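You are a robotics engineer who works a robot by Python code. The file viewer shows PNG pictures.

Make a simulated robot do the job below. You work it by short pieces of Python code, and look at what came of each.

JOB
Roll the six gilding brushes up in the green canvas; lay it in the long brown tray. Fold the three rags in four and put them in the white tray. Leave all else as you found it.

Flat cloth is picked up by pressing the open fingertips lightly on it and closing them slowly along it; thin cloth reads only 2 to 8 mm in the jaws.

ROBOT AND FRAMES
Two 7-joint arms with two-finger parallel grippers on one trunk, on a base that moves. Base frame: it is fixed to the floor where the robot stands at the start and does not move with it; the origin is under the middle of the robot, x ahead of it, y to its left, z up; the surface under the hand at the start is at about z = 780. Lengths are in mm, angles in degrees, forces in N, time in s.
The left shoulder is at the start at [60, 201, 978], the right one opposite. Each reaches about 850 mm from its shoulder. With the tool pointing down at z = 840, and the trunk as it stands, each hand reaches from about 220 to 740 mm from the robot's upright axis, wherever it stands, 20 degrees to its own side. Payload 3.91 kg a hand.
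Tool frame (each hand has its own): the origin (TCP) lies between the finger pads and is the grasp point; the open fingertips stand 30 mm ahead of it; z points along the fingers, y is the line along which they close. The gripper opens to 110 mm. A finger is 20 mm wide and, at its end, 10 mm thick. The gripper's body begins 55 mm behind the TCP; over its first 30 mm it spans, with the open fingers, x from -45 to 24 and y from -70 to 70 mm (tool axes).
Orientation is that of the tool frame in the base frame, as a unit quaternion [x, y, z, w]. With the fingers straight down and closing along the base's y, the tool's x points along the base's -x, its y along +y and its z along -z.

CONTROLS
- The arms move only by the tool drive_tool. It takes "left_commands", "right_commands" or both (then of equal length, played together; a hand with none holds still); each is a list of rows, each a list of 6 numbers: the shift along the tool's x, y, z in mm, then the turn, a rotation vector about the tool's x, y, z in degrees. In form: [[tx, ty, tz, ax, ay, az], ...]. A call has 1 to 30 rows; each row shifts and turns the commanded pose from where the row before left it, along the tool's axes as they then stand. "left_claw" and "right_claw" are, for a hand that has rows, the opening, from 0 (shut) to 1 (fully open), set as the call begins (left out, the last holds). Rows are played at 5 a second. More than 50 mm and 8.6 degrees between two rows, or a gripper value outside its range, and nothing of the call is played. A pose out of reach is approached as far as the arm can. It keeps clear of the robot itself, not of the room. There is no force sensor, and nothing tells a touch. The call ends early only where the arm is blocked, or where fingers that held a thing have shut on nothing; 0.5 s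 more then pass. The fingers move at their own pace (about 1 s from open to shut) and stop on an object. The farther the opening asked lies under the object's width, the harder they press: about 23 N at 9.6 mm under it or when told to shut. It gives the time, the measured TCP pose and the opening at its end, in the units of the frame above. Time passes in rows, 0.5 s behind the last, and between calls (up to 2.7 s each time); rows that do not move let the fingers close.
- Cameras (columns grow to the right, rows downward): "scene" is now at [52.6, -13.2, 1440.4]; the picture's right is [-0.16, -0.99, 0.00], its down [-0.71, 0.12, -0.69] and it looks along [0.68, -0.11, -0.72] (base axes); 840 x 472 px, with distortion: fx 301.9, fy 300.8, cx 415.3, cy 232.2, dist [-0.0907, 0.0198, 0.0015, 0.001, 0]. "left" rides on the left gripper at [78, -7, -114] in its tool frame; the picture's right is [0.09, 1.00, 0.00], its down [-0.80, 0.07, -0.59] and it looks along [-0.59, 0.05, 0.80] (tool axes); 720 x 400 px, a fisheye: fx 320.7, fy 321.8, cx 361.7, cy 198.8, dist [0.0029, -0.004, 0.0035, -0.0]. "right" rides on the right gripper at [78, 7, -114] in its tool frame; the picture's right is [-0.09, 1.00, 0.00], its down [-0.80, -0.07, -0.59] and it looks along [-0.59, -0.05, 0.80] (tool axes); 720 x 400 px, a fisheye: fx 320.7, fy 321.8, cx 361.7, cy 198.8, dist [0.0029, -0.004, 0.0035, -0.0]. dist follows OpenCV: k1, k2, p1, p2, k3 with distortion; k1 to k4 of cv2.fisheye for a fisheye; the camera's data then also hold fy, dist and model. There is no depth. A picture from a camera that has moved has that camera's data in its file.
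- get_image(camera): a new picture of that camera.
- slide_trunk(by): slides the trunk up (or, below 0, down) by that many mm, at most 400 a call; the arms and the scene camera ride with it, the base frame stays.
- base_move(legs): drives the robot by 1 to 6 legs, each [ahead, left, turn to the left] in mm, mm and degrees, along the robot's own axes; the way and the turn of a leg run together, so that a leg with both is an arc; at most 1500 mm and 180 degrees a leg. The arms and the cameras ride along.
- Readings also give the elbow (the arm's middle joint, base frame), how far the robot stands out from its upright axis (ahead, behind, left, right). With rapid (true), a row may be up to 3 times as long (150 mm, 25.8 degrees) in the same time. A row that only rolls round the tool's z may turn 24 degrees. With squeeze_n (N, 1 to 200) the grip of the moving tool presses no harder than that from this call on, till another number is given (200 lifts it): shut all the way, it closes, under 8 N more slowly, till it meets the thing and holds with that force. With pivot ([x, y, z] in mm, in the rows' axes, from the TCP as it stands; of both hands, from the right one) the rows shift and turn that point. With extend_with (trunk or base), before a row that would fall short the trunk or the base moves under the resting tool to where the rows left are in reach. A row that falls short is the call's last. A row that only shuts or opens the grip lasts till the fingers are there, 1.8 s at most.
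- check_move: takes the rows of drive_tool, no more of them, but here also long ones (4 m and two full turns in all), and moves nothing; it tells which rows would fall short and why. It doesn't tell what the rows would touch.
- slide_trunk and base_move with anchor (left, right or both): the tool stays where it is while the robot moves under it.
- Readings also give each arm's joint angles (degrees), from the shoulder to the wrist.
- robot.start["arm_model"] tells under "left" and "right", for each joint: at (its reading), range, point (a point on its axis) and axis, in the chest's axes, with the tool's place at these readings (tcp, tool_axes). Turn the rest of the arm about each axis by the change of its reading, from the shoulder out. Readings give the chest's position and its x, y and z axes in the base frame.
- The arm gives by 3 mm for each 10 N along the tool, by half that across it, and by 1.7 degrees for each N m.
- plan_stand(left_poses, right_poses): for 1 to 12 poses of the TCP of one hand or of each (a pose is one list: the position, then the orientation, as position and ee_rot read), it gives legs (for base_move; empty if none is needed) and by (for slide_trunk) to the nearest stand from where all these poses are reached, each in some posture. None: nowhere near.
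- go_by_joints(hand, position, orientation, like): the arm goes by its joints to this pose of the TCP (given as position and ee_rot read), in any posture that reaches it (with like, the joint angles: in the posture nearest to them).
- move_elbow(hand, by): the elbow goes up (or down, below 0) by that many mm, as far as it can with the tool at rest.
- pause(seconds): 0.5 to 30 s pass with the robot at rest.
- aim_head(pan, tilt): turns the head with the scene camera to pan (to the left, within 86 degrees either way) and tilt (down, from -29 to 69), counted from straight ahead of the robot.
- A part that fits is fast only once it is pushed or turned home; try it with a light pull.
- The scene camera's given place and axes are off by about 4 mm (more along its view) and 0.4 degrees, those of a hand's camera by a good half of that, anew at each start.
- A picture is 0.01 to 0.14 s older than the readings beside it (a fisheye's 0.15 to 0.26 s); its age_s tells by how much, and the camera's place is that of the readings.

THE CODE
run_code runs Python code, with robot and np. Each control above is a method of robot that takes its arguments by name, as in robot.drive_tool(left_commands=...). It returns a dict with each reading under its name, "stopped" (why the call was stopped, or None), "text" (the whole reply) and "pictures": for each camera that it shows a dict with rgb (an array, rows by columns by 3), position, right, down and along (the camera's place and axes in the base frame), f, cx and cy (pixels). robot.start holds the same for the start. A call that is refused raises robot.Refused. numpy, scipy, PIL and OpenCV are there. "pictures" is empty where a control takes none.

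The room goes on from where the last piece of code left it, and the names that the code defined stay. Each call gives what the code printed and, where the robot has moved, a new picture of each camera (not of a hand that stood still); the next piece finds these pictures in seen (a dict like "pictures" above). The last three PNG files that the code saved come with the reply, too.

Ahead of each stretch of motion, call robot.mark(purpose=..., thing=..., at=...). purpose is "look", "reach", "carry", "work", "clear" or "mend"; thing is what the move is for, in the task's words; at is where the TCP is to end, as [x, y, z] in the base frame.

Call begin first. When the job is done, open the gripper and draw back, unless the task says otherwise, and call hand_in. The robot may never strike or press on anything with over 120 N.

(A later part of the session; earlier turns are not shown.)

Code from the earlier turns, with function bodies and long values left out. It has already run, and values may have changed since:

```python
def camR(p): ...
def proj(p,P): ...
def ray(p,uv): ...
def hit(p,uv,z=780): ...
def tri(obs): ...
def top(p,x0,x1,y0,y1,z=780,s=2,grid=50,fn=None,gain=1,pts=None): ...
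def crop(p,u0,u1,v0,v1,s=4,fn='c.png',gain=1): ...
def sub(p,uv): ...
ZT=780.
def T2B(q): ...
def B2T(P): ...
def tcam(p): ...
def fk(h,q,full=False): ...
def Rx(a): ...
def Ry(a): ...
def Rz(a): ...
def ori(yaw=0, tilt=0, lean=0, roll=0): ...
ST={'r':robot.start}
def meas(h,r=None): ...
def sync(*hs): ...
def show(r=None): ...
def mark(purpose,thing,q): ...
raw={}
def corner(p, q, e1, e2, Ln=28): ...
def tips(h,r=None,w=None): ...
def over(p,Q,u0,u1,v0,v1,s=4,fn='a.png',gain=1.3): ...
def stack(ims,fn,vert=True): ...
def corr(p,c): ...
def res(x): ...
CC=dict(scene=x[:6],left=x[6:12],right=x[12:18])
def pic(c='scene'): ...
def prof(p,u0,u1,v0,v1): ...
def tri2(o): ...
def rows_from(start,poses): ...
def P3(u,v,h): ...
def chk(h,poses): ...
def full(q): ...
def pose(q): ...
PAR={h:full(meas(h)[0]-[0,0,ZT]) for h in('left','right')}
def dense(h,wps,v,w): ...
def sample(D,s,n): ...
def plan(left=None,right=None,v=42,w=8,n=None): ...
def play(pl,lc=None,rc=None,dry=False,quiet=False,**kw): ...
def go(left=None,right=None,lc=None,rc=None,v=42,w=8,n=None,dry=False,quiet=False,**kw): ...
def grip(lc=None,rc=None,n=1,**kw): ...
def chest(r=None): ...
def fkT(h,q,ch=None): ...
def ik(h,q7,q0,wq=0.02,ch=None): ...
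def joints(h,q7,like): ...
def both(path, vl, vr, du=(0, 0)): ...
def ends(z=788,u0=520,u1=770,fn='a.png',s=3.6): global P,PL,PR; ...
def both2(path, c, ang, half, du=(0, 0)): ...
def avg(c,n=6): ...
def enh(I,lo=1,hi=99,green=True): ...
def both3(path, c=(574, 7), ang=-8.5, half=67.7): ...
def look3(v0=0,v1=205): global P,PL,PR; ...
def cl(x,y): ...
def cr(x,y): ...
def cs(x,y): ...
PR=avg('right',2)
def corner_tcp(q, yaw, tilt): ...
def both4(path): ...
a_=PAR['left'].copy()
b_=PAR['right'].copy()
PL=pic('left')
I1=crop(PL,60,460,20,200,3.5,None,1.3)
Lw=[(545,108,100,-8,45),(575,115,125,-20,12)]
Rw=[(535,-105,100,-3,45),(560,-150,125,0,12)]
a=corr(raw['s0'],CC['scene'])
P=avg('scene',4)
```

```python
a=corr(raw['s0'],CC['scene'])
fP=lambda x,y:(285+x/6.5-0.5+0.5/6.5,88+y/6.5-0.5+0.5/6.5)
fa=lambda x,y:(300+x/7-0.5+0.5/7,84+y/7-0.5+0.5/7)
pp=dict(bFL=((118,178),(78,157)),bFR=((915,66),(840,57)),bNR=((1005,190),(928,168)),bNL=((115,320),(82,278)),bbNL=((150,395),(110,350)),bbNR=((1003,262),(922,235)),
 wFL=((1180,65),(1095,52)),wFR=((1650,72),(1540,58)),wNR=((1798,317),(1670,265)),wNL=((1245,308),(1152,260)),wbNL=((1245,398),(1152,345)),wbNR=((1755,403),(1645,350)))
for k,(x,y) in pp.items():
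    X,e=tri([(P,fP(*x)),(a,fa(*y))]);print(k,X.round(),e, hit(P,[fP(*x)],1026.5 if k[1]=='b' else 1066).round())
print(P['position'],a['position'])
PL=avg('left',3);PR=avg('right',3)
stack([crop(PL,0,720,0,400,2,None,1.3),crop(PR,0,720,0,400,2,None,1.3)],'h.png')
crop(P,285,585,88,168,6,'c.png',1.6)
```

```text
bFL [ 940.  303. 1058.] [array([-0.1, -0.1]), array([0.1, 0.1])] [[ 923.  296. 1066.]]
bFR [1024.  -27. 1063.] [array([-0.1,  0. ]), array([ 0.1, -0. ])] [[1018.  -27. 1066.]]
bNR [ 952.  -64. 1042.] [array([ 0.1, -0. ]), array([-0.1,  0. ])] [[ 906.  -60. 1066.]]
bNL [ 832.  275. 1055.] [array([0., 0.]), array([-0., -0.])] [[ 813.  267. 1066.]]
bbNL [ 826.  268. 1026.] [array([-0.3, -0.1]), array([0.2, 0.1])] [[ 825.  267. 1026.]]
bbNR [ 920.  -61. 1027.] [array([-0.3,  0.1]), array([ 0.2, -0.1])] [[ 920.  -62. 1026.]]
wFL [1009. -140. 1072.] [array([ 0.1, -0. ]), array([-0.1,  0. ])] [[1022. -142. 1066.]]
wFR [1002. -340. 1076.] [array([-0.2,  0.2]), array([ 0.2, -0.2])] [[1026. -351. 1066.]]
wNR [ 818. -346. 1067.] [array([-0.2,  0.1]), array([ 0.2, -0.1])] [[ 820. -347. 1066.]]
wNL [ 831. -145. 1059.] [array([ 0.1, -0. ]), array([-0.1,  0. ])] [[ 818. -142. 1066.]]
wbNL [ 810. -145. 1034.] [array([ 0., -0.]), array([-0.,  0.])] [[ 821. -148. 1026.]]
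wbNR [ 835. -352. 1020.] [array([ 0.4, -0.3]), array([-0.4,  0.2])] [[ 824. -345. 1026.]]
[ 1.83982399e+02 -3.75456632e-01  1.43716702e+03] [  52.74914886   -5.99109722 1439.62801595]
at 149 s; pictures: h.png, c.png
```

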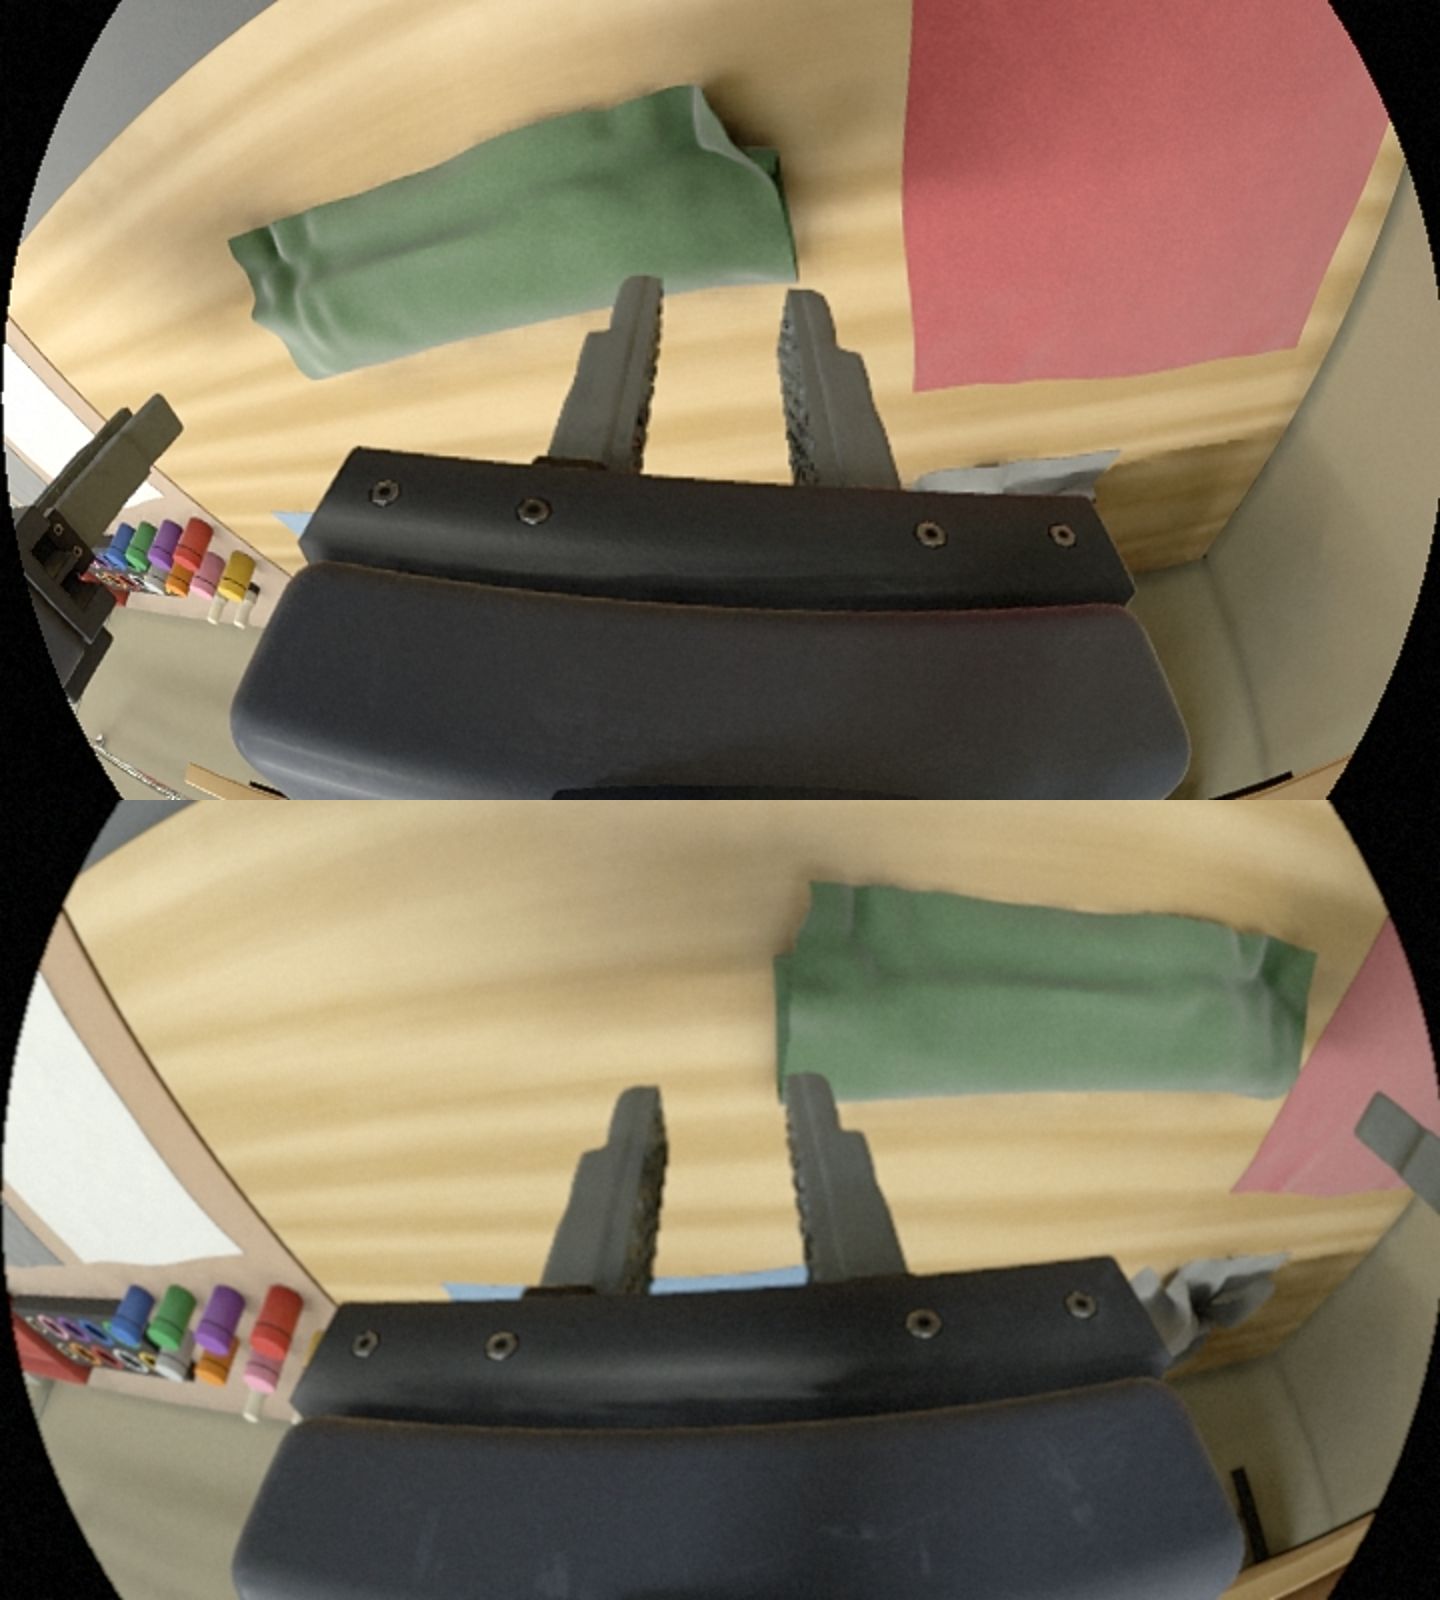

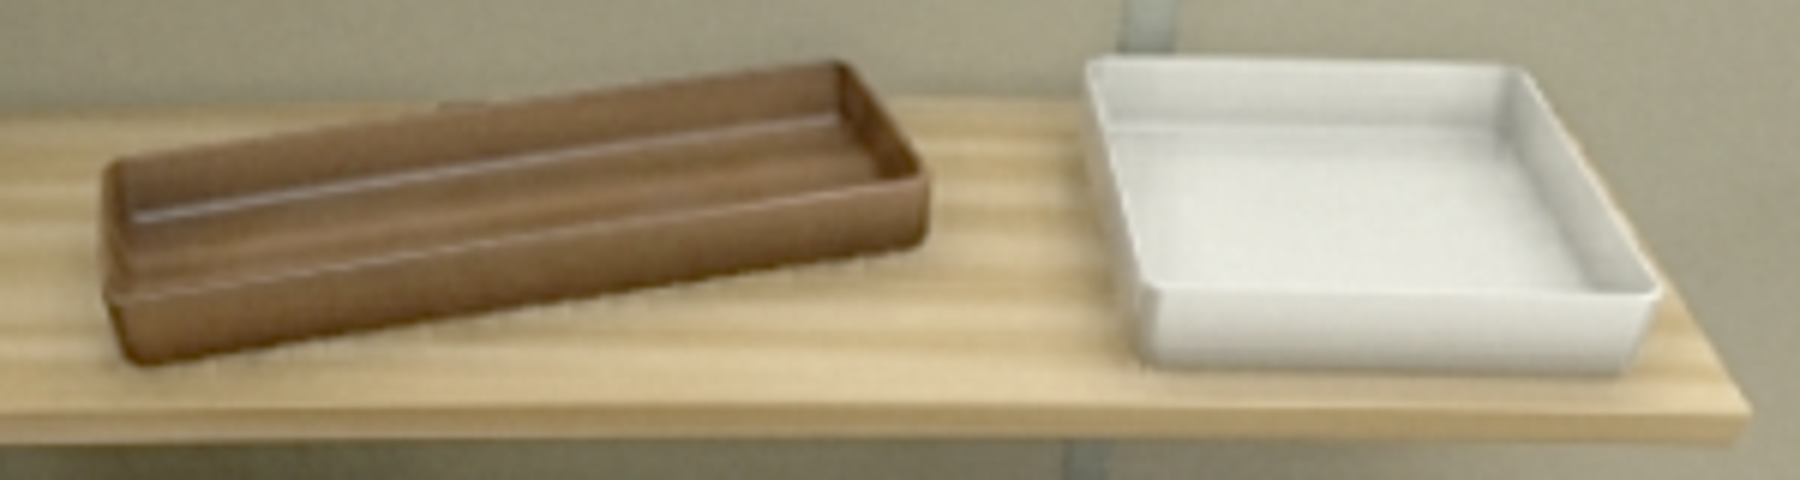

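```python
wp=[(586,35,108,-72,3),(590,0,72,-90,0)]
go(wp,None,dry=True)
print([ (k,v) for k,v in ST['r'].items() if 'stand' in k])
mark('reach','green canvas roll',(590,0,31))
go(wp,None,lc=110)
PL=avg('left',3);P=avg('scene',3)
stack([crop(PL,0,720,0,400,2,None,1.3),top(PL,500,680,-180,180,z=790,s=4,grid=20,gain=1.3)],'h.png')
```

```text
11 rows: every row is in reach
[('stands out', [480.0, 290.0, 360.0, 400.0])]
left [589.7   0.6  71.2] err [-0.3  0.6 -0.8] [ 0.1  0.2 -0.3] w 110.0 q [-12.1, 48.0, 24.4, 92.4, -40.9, 61.3, -33.3] elb [ 439.  230. 1208.]
right [ 557.9 -151.6  125.2] err [-2.1 -1.6  0.2] [ 0.2 -0.2  0.2] w 29.9 q [6.8, 20.3, 26.9, 115.4, -43.6, 49.2, 45.9] elb [ 309. -323. 1271.]
t 151.3 stopped None chest [135.   0. 977.] [133.6, -20.8, -8.7] [530.0, 290.0, 300.0, 400.0]
at 151 s; pictures: scene, left, h.png
```

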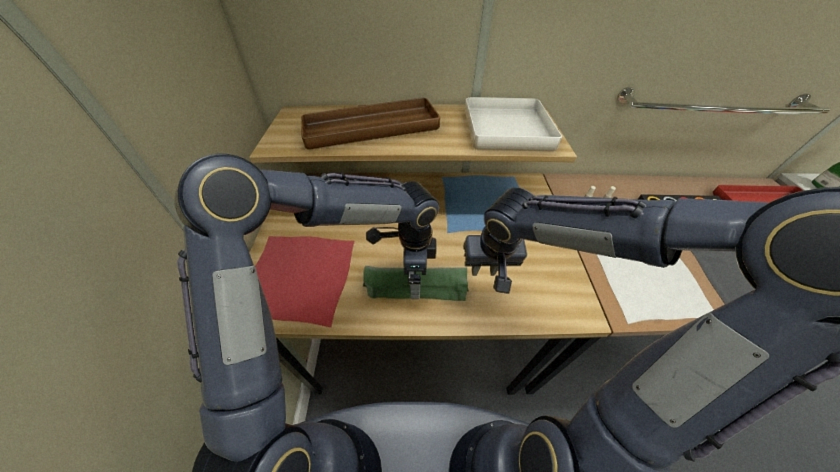

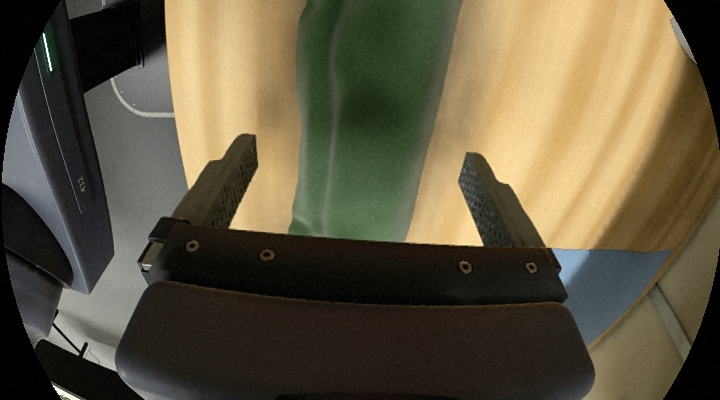

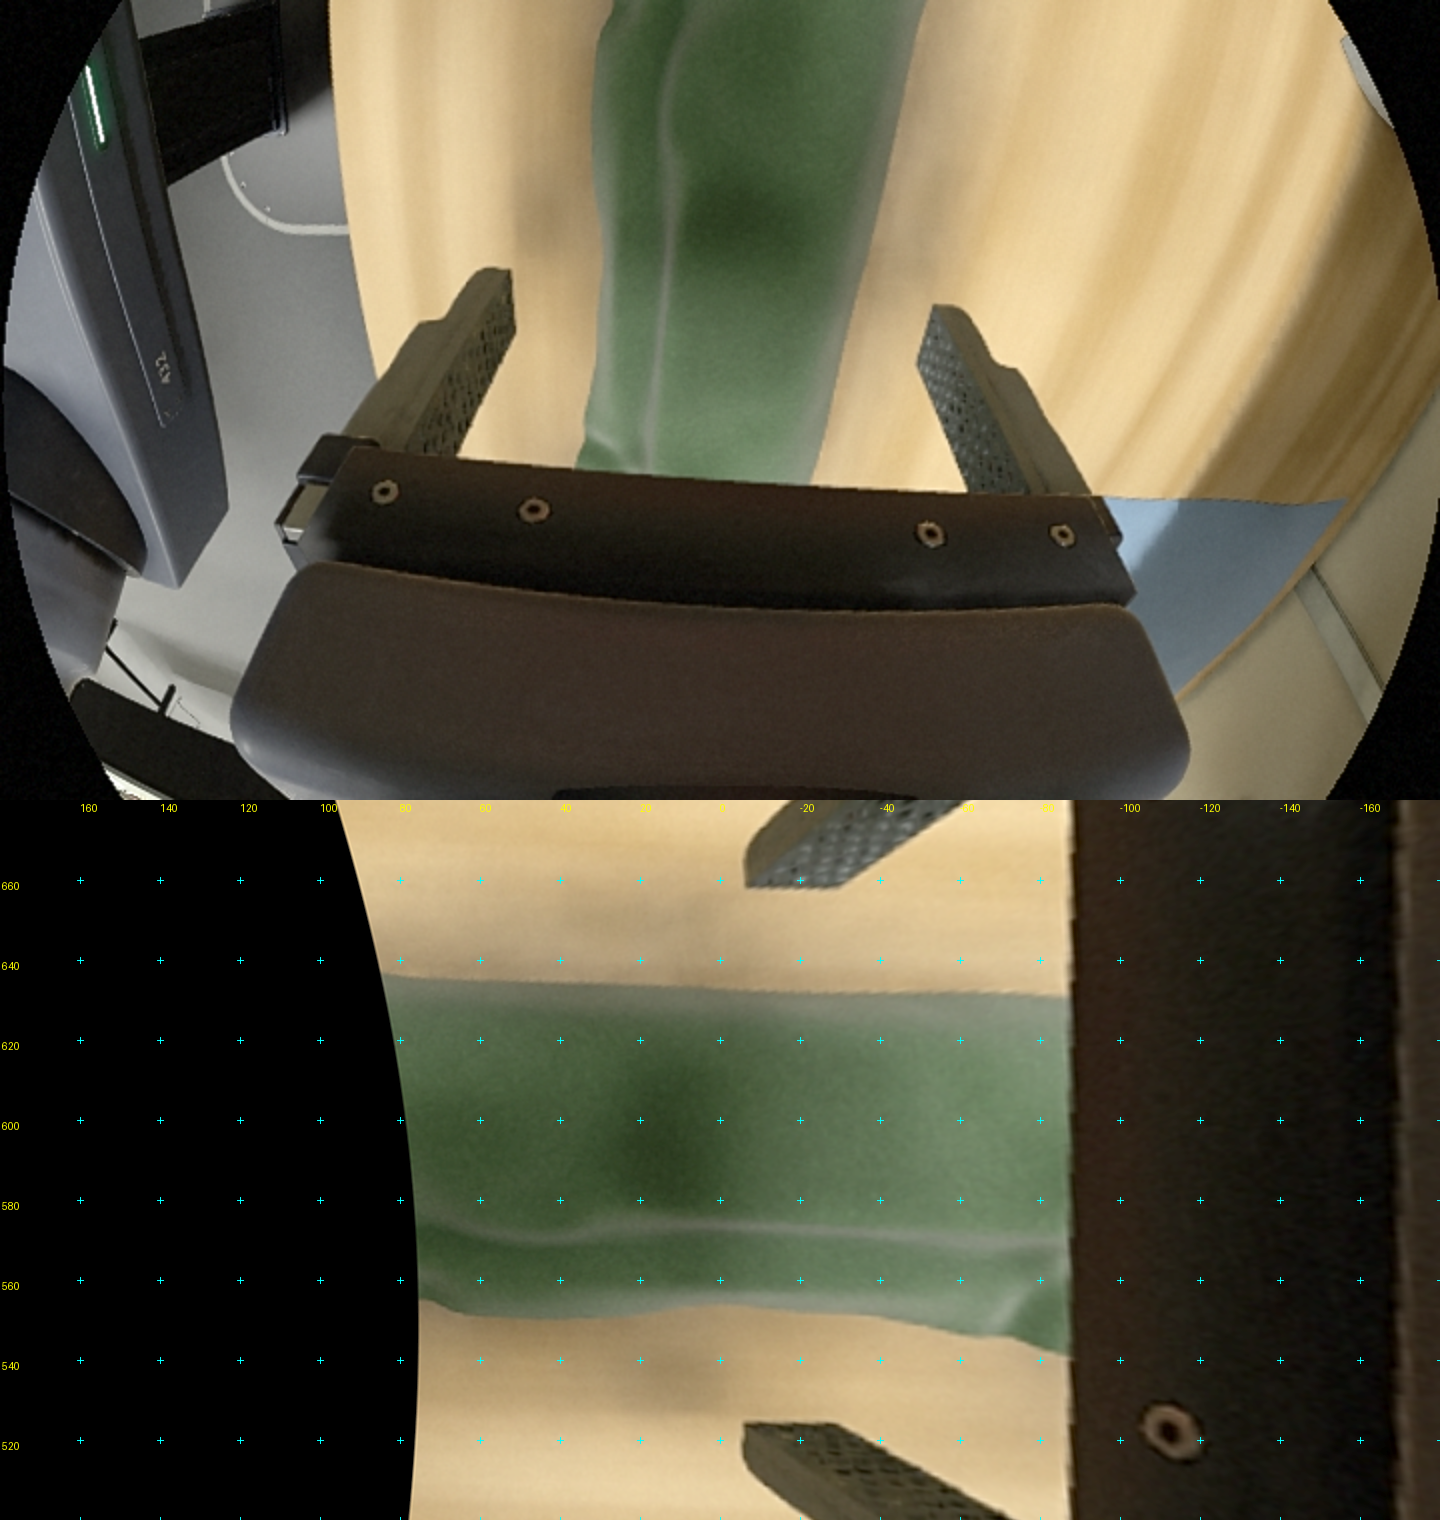

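```python
print(ST['r']['t'],PAR['left'])
mark('reach','green canvas roll',(592,0,31))
go([(592,0,31,-91.5,0)],None,v=18,quiet=True)
grip(lc=30,squeeze_n=7)
PL=avg('left',3);P=avg('scene',3)
stack([crop(PL,0,720,0,400,2,None,1.3),crop(P,330,510,230,320,8,None,1.3)],'h.png')
```

```text
151.3 [ 5.90000000e+02  2.22044605e-16  7.20000000e+01 -9.00000000e+01
  1.38777878e-17  0.00000000e+00  0.00000000e+00]
left [591.7   1.1  31.3] err [-0.3  1.1  0.3] [0.2 0.3 0.2] w 59.3 q [-11.7, 52.2, 22.1, 93.2, -43.6, 56.5, -33.0] elb [ 455.  222. 1191.]
right [ 557.9 -151.6  125.2] err [-2.1 -1.6  0.2] [ 0.2 -0.1  0.1] w 29.9 q [6.8, 20.3, 26.9, 115.4, -43.6, 49.2, 45.9] elb [ 309. -323. 1271.]
t 157.3 stopped None chest [135.   0. 977.] [133.6, -20.8, -8.7] [520.0, 290.0, 290.0, 400.0]
at 158 s; pictures: scene, left, h.png
```

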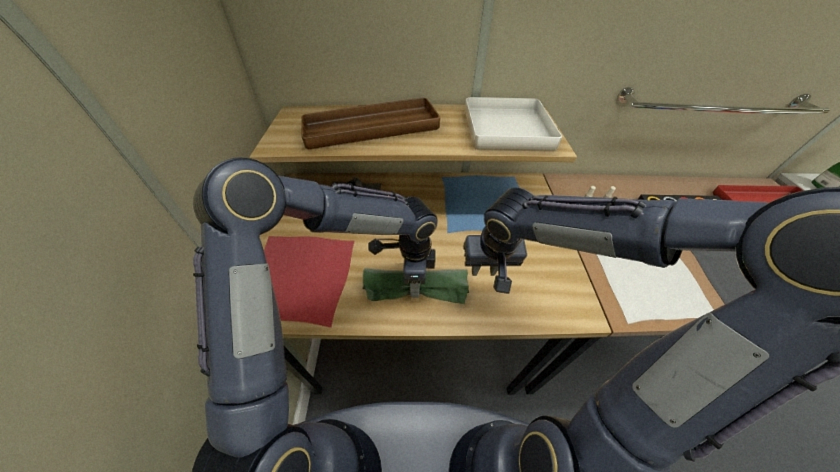

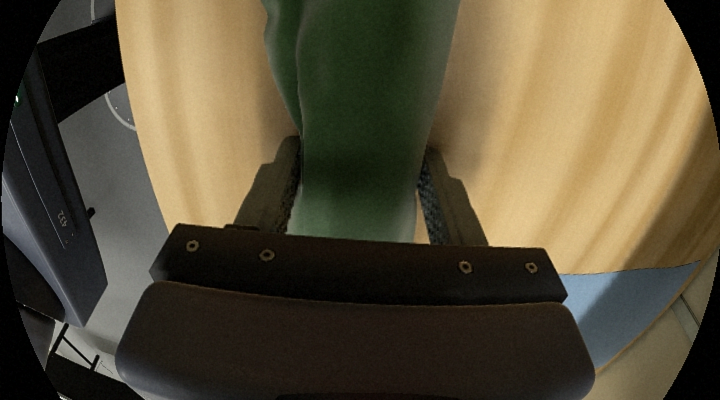

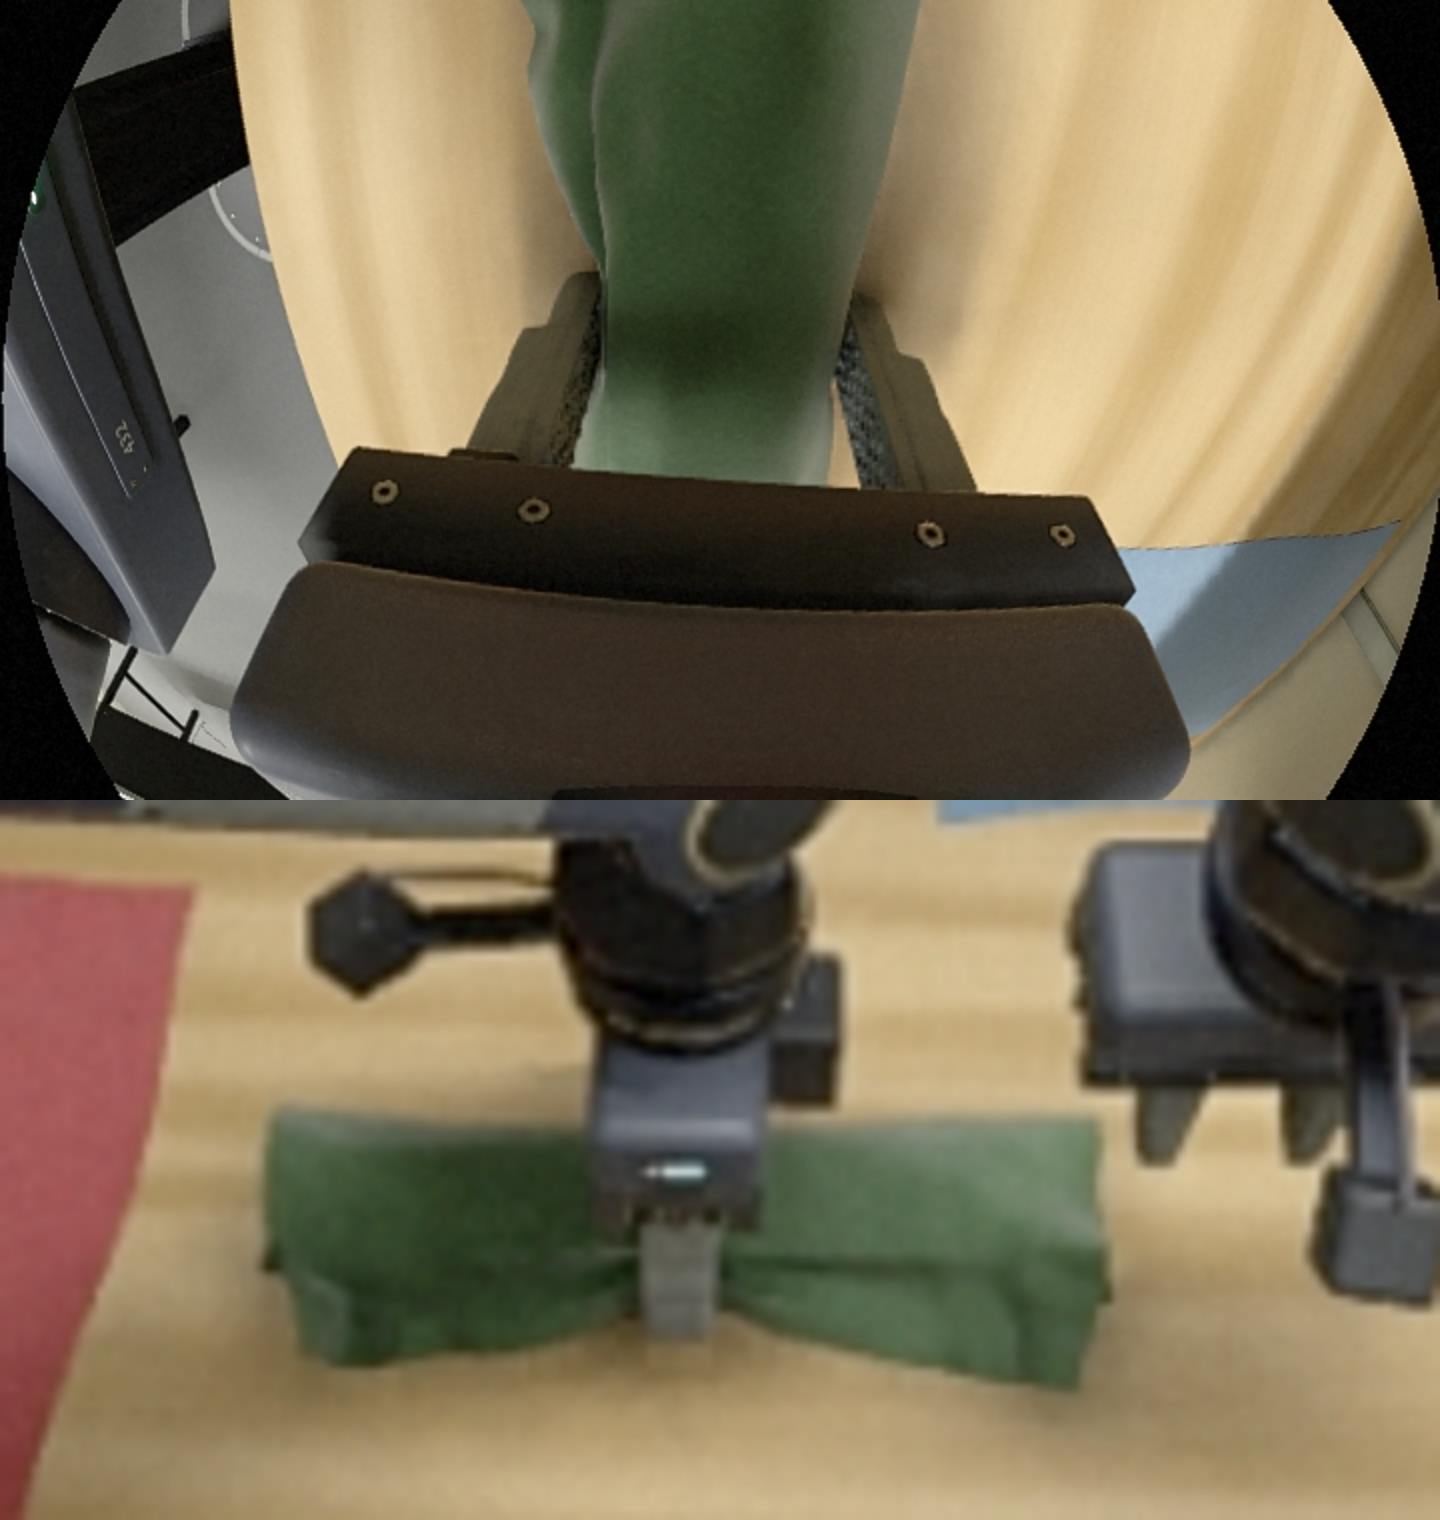

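```python
grip(lc=30,n=3,squeeze_n=10)
PL=avg('left',3);P=avg('scene',3);PR=avg('right',3)
stack([crop(PL,180,540,0,260,2,None,1.5),crop(P,330,510,230,320,8,None,1.3),crop(PR,360,720,0,200,4,None,1.3)],'h.png')
```

```text
left [592.4   0.6  31.5] err [0.4 0.6 0.5] [ 0.2 -0.2  0.2] w 59.2 q [-11.9, 52.1, 22.0, 93.4, -43.9, 56.2, -32.6] elb [ 455.  221. 1192.]
right [ 557.9 -151.6  125.2] err [-2.1 -1.6  0.2] [ 0.2 -0.1  0.1] w 29.9 q [6.8, 20.3, 26.9, 115.4, -43.6, 49.2, 45.9] elb [ 309. -323. 1271.]
t 158.3 stopped None chest [135.   0. 977.] [133.6, -20.8, -8.7] [520.0, 290.0, 290.0, 400.0]
at 158 s; pictures: scene
```

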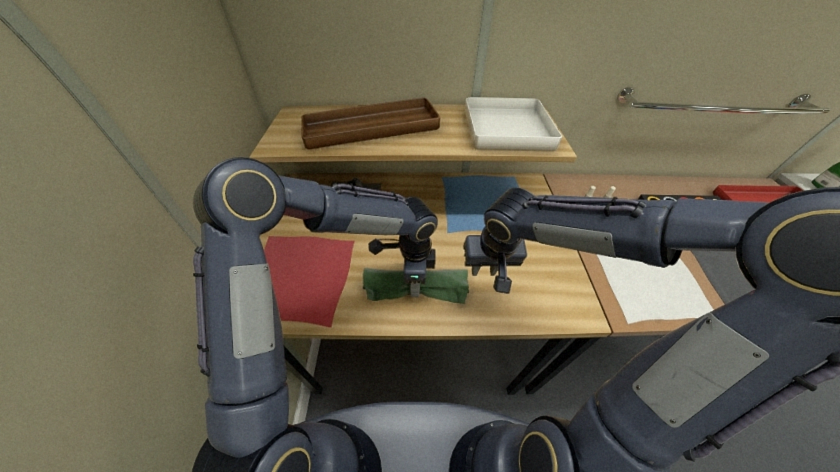

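```python
mark('carry','green canvas roll',(922,120,285))
go([(592,0,95,-91.5,0)],None,v=14)
PL=avg('left',3);P=avg('scene',3);PR=avg('right',3)
stack([crop(PL,180,540,0,260,2,None,1.5),crop(P,330,510,220,320,8,None,1.3),crop(PR,360,720,0,260,4,None,1.3)],'h2.png')
```

```text
left [592.4   0.6  84.5] err [  0.4   0.6 -10.5] [-0.   0.3  0. ] w 31.5 q [-11.3, 47.4, 26.2, 91.2, -40.8, 63.7, -34.9] elb [ 438.  235. 1210.]
right [ 557.9 -151.6  125.2] err [-2.1 -1.6  0.2] [ 0.2 -0.1  0.1] w 29.9 q [6.8, 20.4, 26.9, 115.4, -43.6, 49.1, 45.9] elb [ 309. -323. 1271.]
t 160.4 stopped stopped in row 5 (left hand): the held thing left the tool; the commanded pose is now the measured one chest [135.   0. 978.] [133.6, -20.8, -8.7] [520.0, 290.0, 300.0, 400.0]
t: 160.4
left_position: [585.7, -88.6, 864.5]
left_ee_rot: [0.767, 0.642, -0.002, -0.002]
left_gripper_width: 31.5
left_joint angles: [-11.3, 47.4, 26.2, 91.2, -40.8, 63.7, -34.9]
left_elbow: [468.0, 166.0, 1210.1]
right_position: [528.7, -233.9, 905.2]
right_ee_rot: [0.074, 0.992, -0.006, 0.105]
right_gripper_width: 29.9
right_joint angles: [6.8, 20.4, 26.9, 115.4, -43.6, 49.1, 45.9]
right_elbow: [257.0, -366.0, 1271.0]
left joints allow a turn about the tool's z of: [150.0, -280.0]
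trunk travel left (down, up): [-422.0, 168.0]
robot x, y, heading: [133.6, -20.8, -8.7]
stands out: [520.0, 290.0, 300.0, 400.0]
chest position: [133.7, -20.1, 977.7]
chest axes: [[0.9883, -0.1524, -0.002], [0.1524, 0.9883, 0.0004], [0.0019, -0.0007, 1.0]]
head pan, tilt: [0.0, 47.9]
stopped in row 5 (left hand): the held thing left the tool; the commanded pose is now the measured one
Traceback (most recent call last):
  File "code65", line 3, in <module>
    go([(592,0,95,-91.5,0)],None,v=14)
    ~~^^^^^^^^^^^^^^^^^^^^^^^^^^^^^^^^
  File "code12", line 42, in go
    return play(plan(left,right,v,w,n),lc,rc,dry,quiet,**kw)
  File "code12", line 38, in play
    show();print(r['text']);raise RuntimeError('stopped: %s'%r['stopped'])
                            ^^^^^^^^^^^^^^^^^^^^^^^^^^^^^^^^^^^^^^^^^^^^^^
RuntimeError: stopped: stopped in row 5 (left hand): the held thing left the tool; the commanded pose is now the measured one
at 160 s; pictures: scene, left
```

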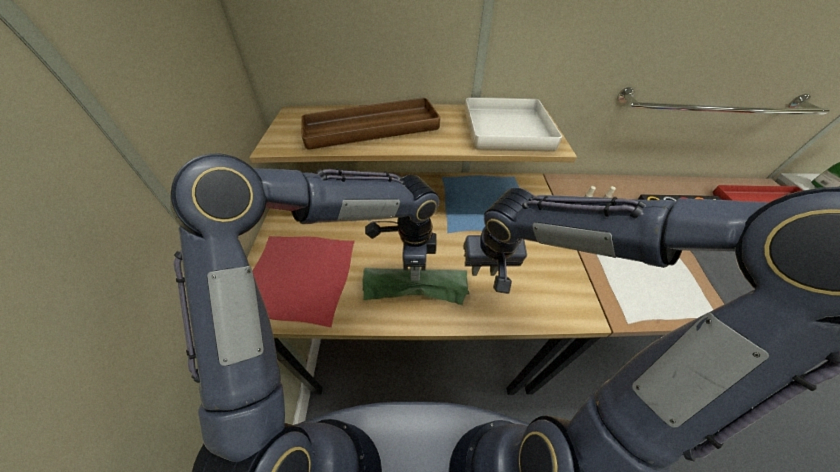

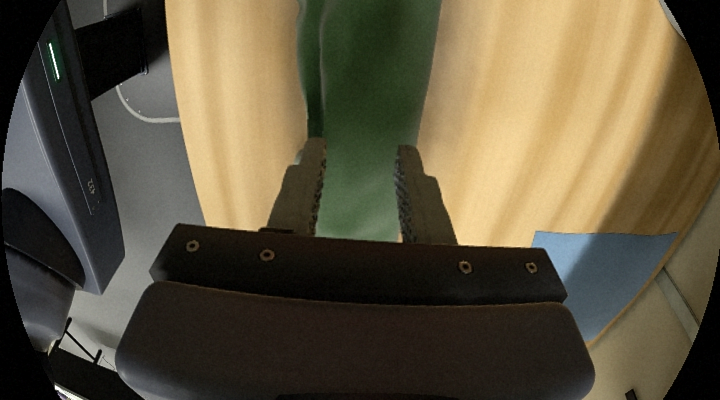

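```python
sync('left');p,_=meas('left');PAR['left'][:3]=p-[0,0,ZT]
PL=avg('left',3);P=avg('scene',4);PR=avg('right',3)
stack([crop(PL,180,540,0,260,2.5,None,1.5),crop(P,330,510,240,320,8,None,1.3)],'h2.png')
stack([crop(PR,360,720,0,200,4,None,1.3),top(PR,500,680,-180,180,z=790,s=4,grid=20,gain=1.3),top(PL,500,680,-180,180,z=790,s=4,grid=20,gain=1.5)],'h3.png')
```

```text
at 160 s; pictures: h2.png
```

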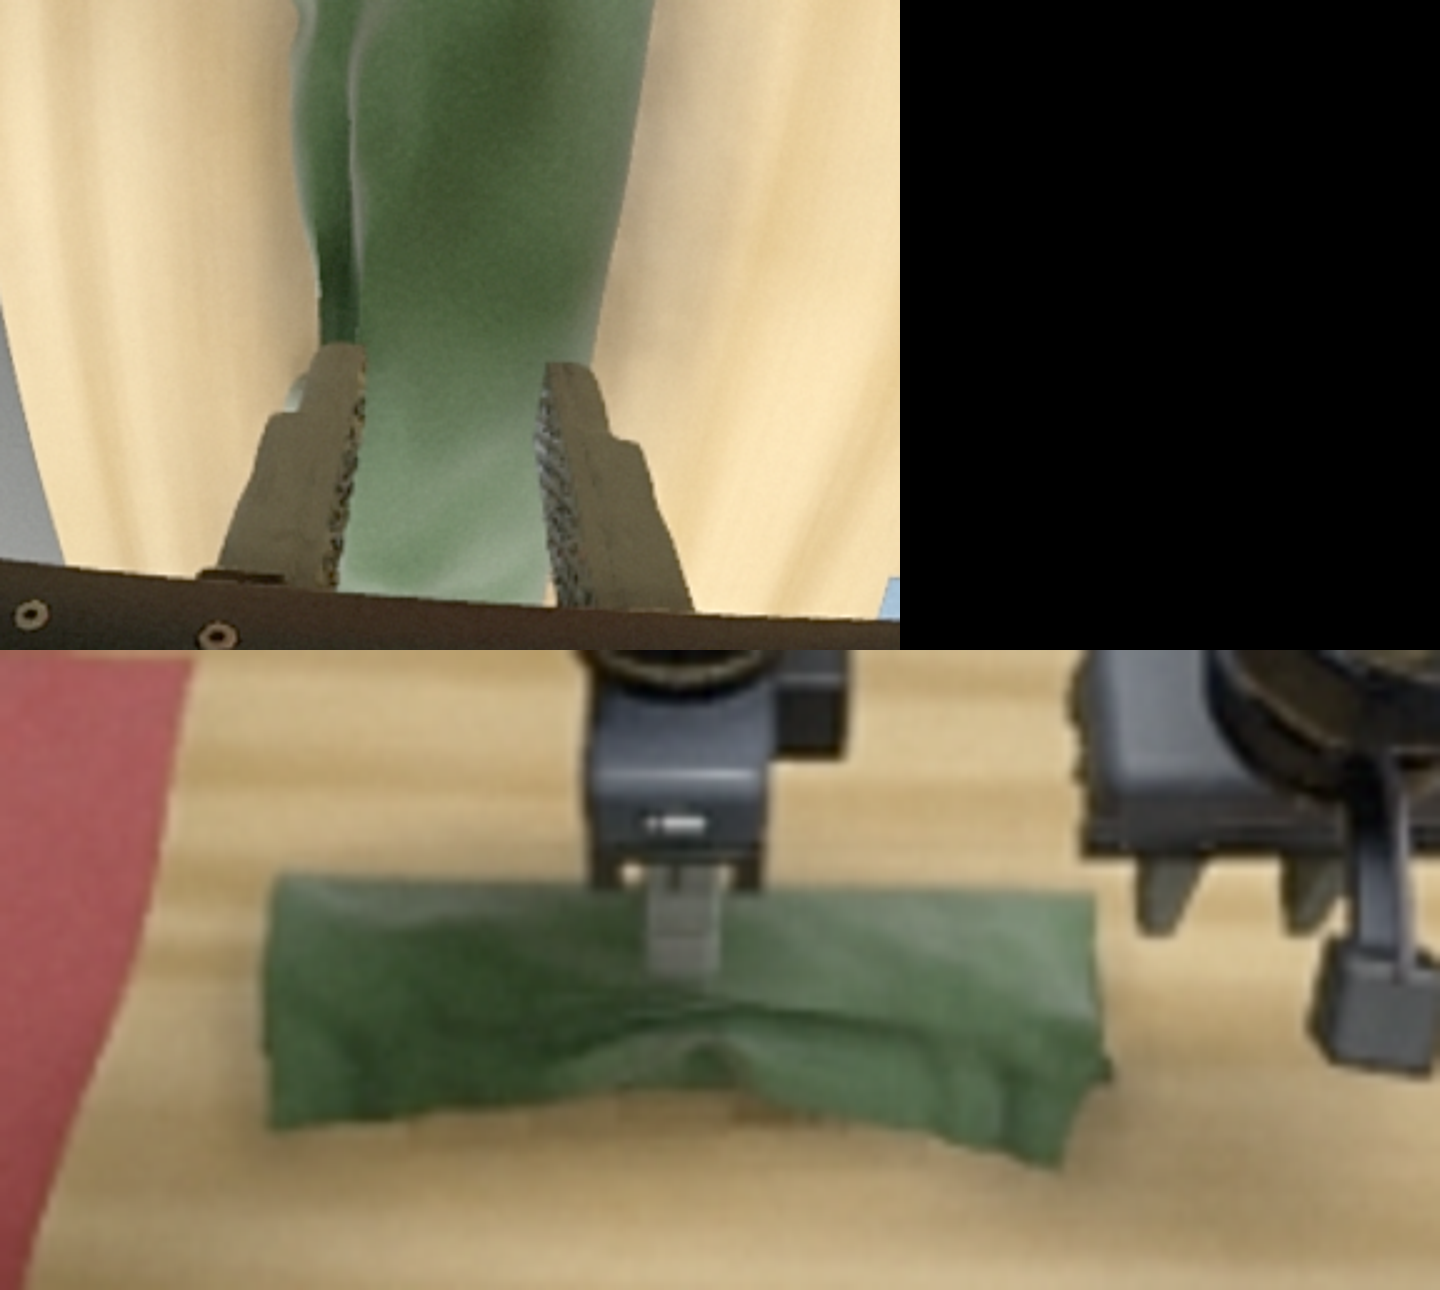

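```python
import os;print(os.getcwd())
stack([crop(PR,360,720,0,200,3,None,1.3),top(PR,520,660,-180,180,z=790,s=3,grid=20,gain=1.3),top(PL,520,660,-180,180,z=790,s=3,grid=20,gain=1.5)],'h3.png')
```

```text
/workdir/runs/start0
at 160 s; pictures: h3.png
```

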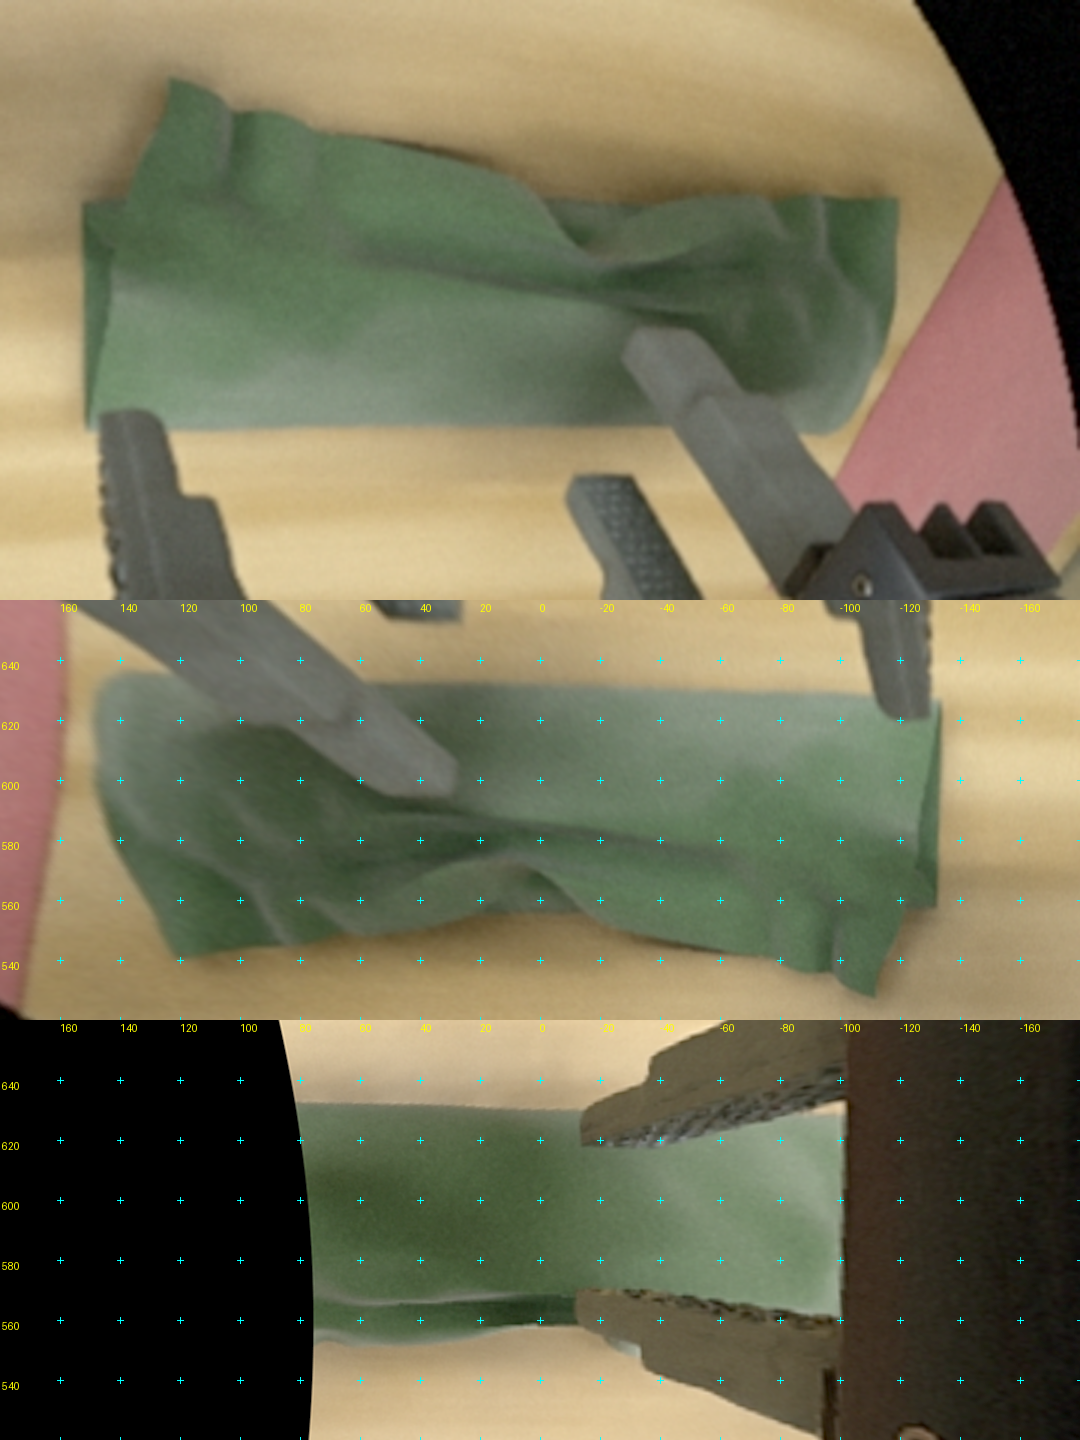

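```python
mark('mend','green canvas roll',(597,0,31))
go([(624,0,72,-91.5,0)],None,lc=90,n=4,quiet=True,squeeze_n=14)
go([(624,0,60,-91.5,0),(615,0,52,-91.5,0),(605,0,44.5,-91.5,0),(598.5,0,35,-91.5,0),(597,0,30.8,-91.5,0)],None,v=8)
PL=avg('left',3);P=avg('scene',4);PR=avg('right',3)
stack([crop(PL,180,540,0,260,2,None,1.5),crop(P,330,510,240,320,6,None,1.3),crop(PR,360,720,0,200,3,None,1.3)],'h2.png')
```

```text
left [ 5.968e+02 -2.000e-01  3.150e+01] err [-0.2 -0.2  0.7] [ 0.1  0.1 -0.1] w 90.1 q [-11.2, 52.8, 22.8, 92.1, -44.3, 57.1, -33.2] elb [ 458.  222. 1188.]
right [ 557.8 -151.6  125.3] err [-2.2 -1.6  0.3] [ 0.2 -0.2  0.2] w 29.9 q [6.8, 20.4, 26.9, 115.4, -43.6, 49.1, 45.9] elb [ 309. -323. 1271.]
t 163.8 stopped None chest [135.   0. 978.] [133.6, -20.8, -8.7] [520.0, 290.0, 290.0, 400.0]
at 164 s; pictures: scene, left, h2.png
```

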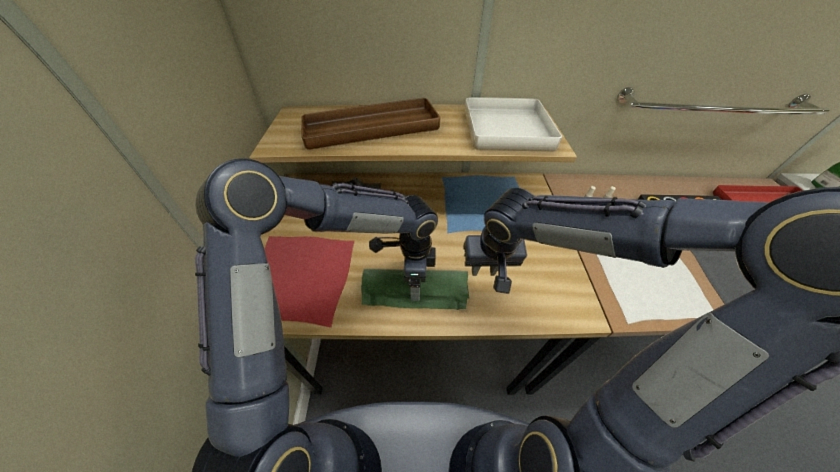

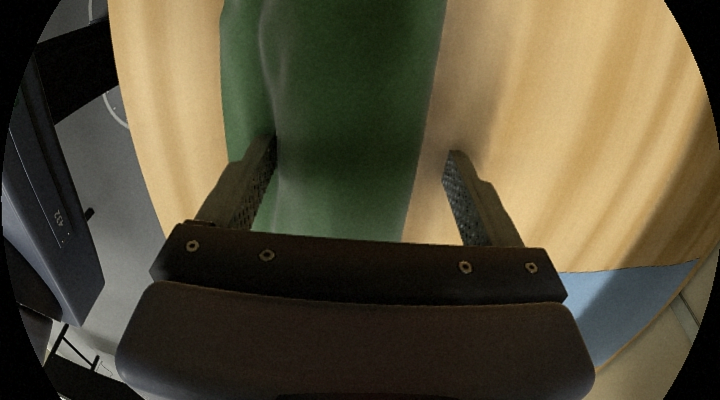

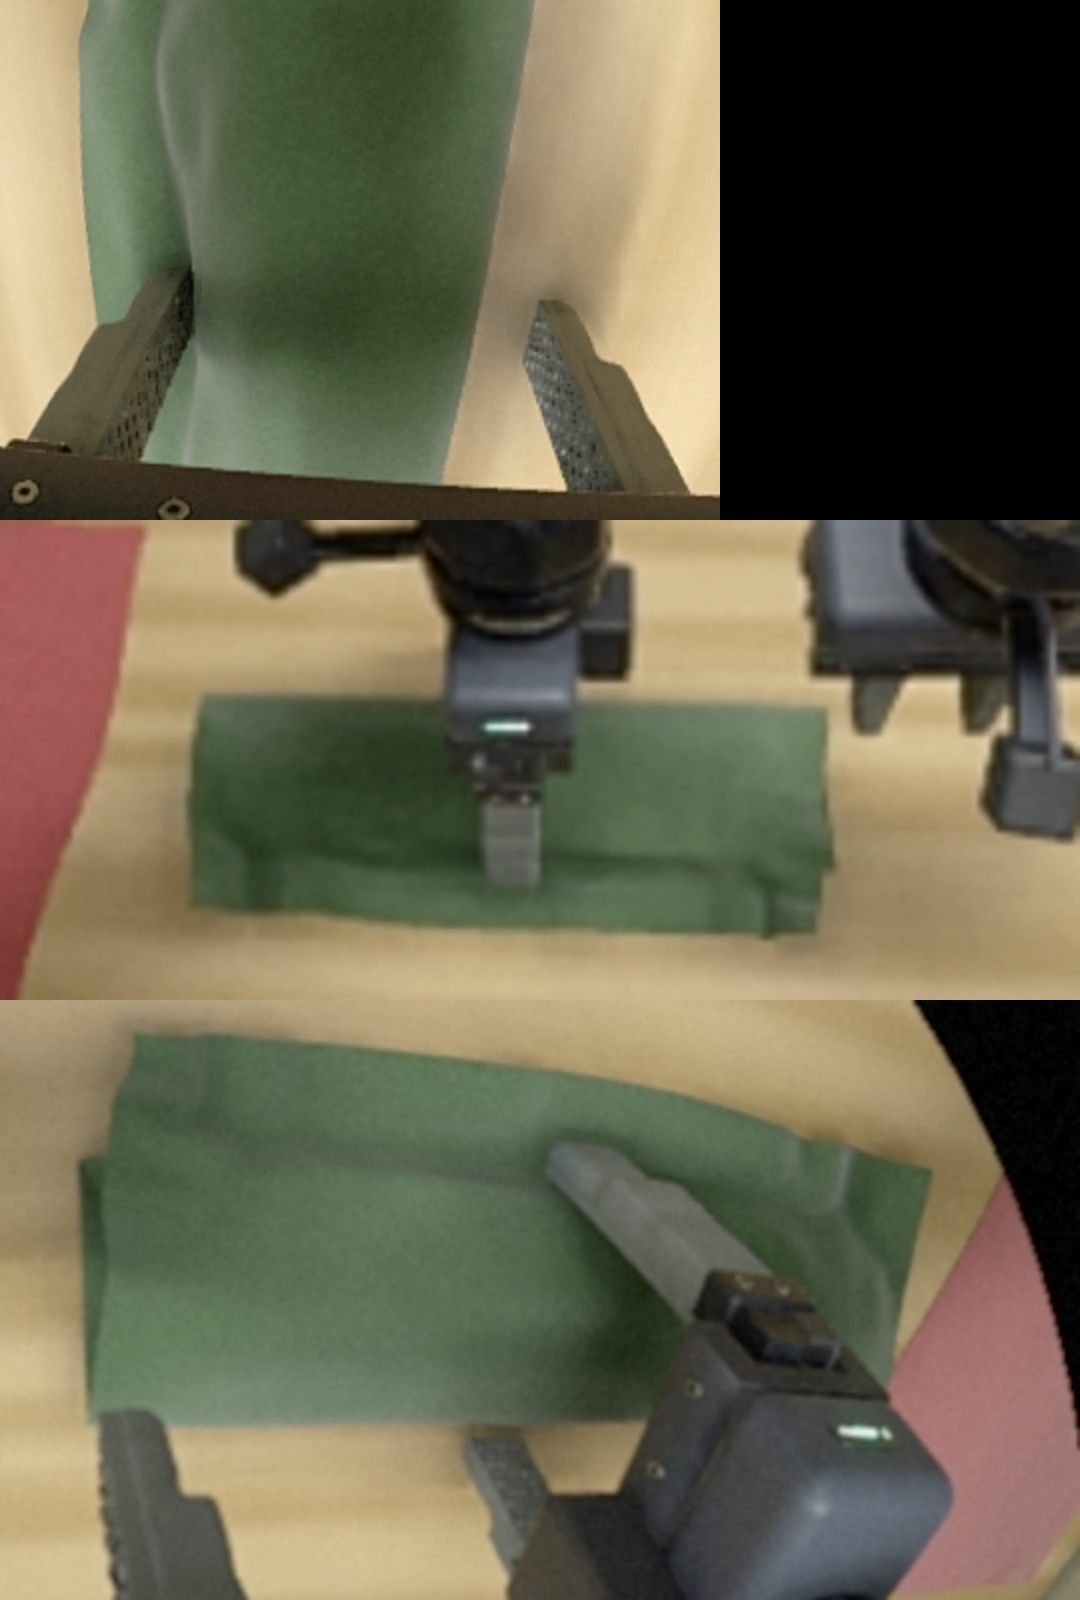

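```python
grip(lc=0,squeeze_n=7)
go([(597,0,43,-91.5,0)],None,n=8,squeeze_n=16)
PL=avg('left',3);P=avg('scene',4);PR=avg('right',3)
stack([crop(PL,180,540,0,260,2,None,1.5),crop(P,330,510,240,320,6,None,1.3),crop(PR,360,720,0,200,3,None,1.3)],'h2.png')
```

```text
left [ 5.97e+02 -1.00e-01  3.14e+01] err [ 0.  -0.1  0.6] [ 0.1  0.3 -0.1] w 59.8 q [-11.2, 52.9, 22.8, 92.0, -44.1, 57.2, -33.3] elb [ 458.  222. 1187.]
right [ 557.9 -151.5  125.2] err [-2.1 -1.5  0.2] [ 0.2 -0.1  0.1] w 29.9 q [6.8, 20.4, 26.9, 115.4, -43.6, 49.1, 45.9] elb [ 309. -323. 1271.]
t 166.8 stopped None chest [135.   0. 978.] [133.6, -20.8, -8.7] [520.0, 290.0, 290.0, 400.0]
left [ 5.971e+02 -2.000e-01  3.290e+01] err [  0.1  -0.2 -10.1] [ 0.2  0.2 -0.1] w 45.1 q [-11.3, 52.7, 22.8, 92.0, -44.1, 57.3, -33.4] elb [ 458.  222. 1188.]
right [ 557.9 -151.6  125.2] err [-2.1 -1.6  0.2] [ 0.2 -0.1  0.1] w 29.9 q [6.8, 20.4, 26.9, 115.4, -43.6, 49.1, 45.9] elb [ 309. -323. 1271.]
t 167.4 stopped stopped in row 2 (left hand): the held thing left the tool; the commanded pose is now the measured one chest [135.   0. 978.] [133.6, -20.8, -8.7] [520.0, 290.0, 290.0, 400.0]
t: 167.4
left_position: [590.3, -90.1, 812.9]
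left_ee_rot: [0.767, 0.641, 0.0, -0.002]
left_gripper_width: 45.1
left_joint angles: [-11.3, 52.7, 22.8, 92.0, -44.1, 57.3, -33.4]
left_elbow: [486.0, 151.0, 1188.0]
right_position: [528.7, -233.9, 905.2]
right_ee_rot: [0.074, 0.992, -0.006, 0.105]
right_gripper_width: 29.9
right_joint angles: [6.8, 20.4, 26.9, 115.4, -43.6, 49.1, 45.9]
right_elbow: [257.0, -366.0, 1271.0]
left joints allow a turn about the tool's z of: [150.0, -280.0]
trunk travel left (down, up): [-422.0, 168.0]
robot x, y, heading: [133.6, -20.8, -8.7]
stands out: [520.0, 290.0, 290.0, 400.0]
chest position: [133.7, -20.1, 977.6]
chest axes: [[0.9883, -0.1524, -0.002], [0.1524, 0.9883, 0.0005], [0.0019, -0.0008, 1.0]]
head pan, tilt: [0.0, 47.9]
stopped in row 2 (left hand): the held thing left the tool; the commanded pose is now the measured one
Traceback (most recent call last):
  File "code69", line 3, in <module>
    go([(597,0,43,-91.5,0)],None,n=8,squeeze_n=16)
    ~~^^^^^^^^^^^^^^^^^^^^^^^^^^^^^^^^^^^^^^^^^^^^
  File "code12", line 42, in go
    return play(plan(left,right,v,w,n),lc,rc,dry,quiet,**kw)
  File "code12", line 38, in play
    show();print(r['text']);raise RuntimeError('stopped: %s'%r['stopped'])
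                            ^^^^^^^^^^^^^^^^^^^^^^^^^^^^^^^^^^^^^^^^^^^^^^
RuntimeError: stopped: stopped in row 2 (left hand): the held thing left the tool; the commanded pose is now the measured one
at 168 s; pictures: scene, left
```

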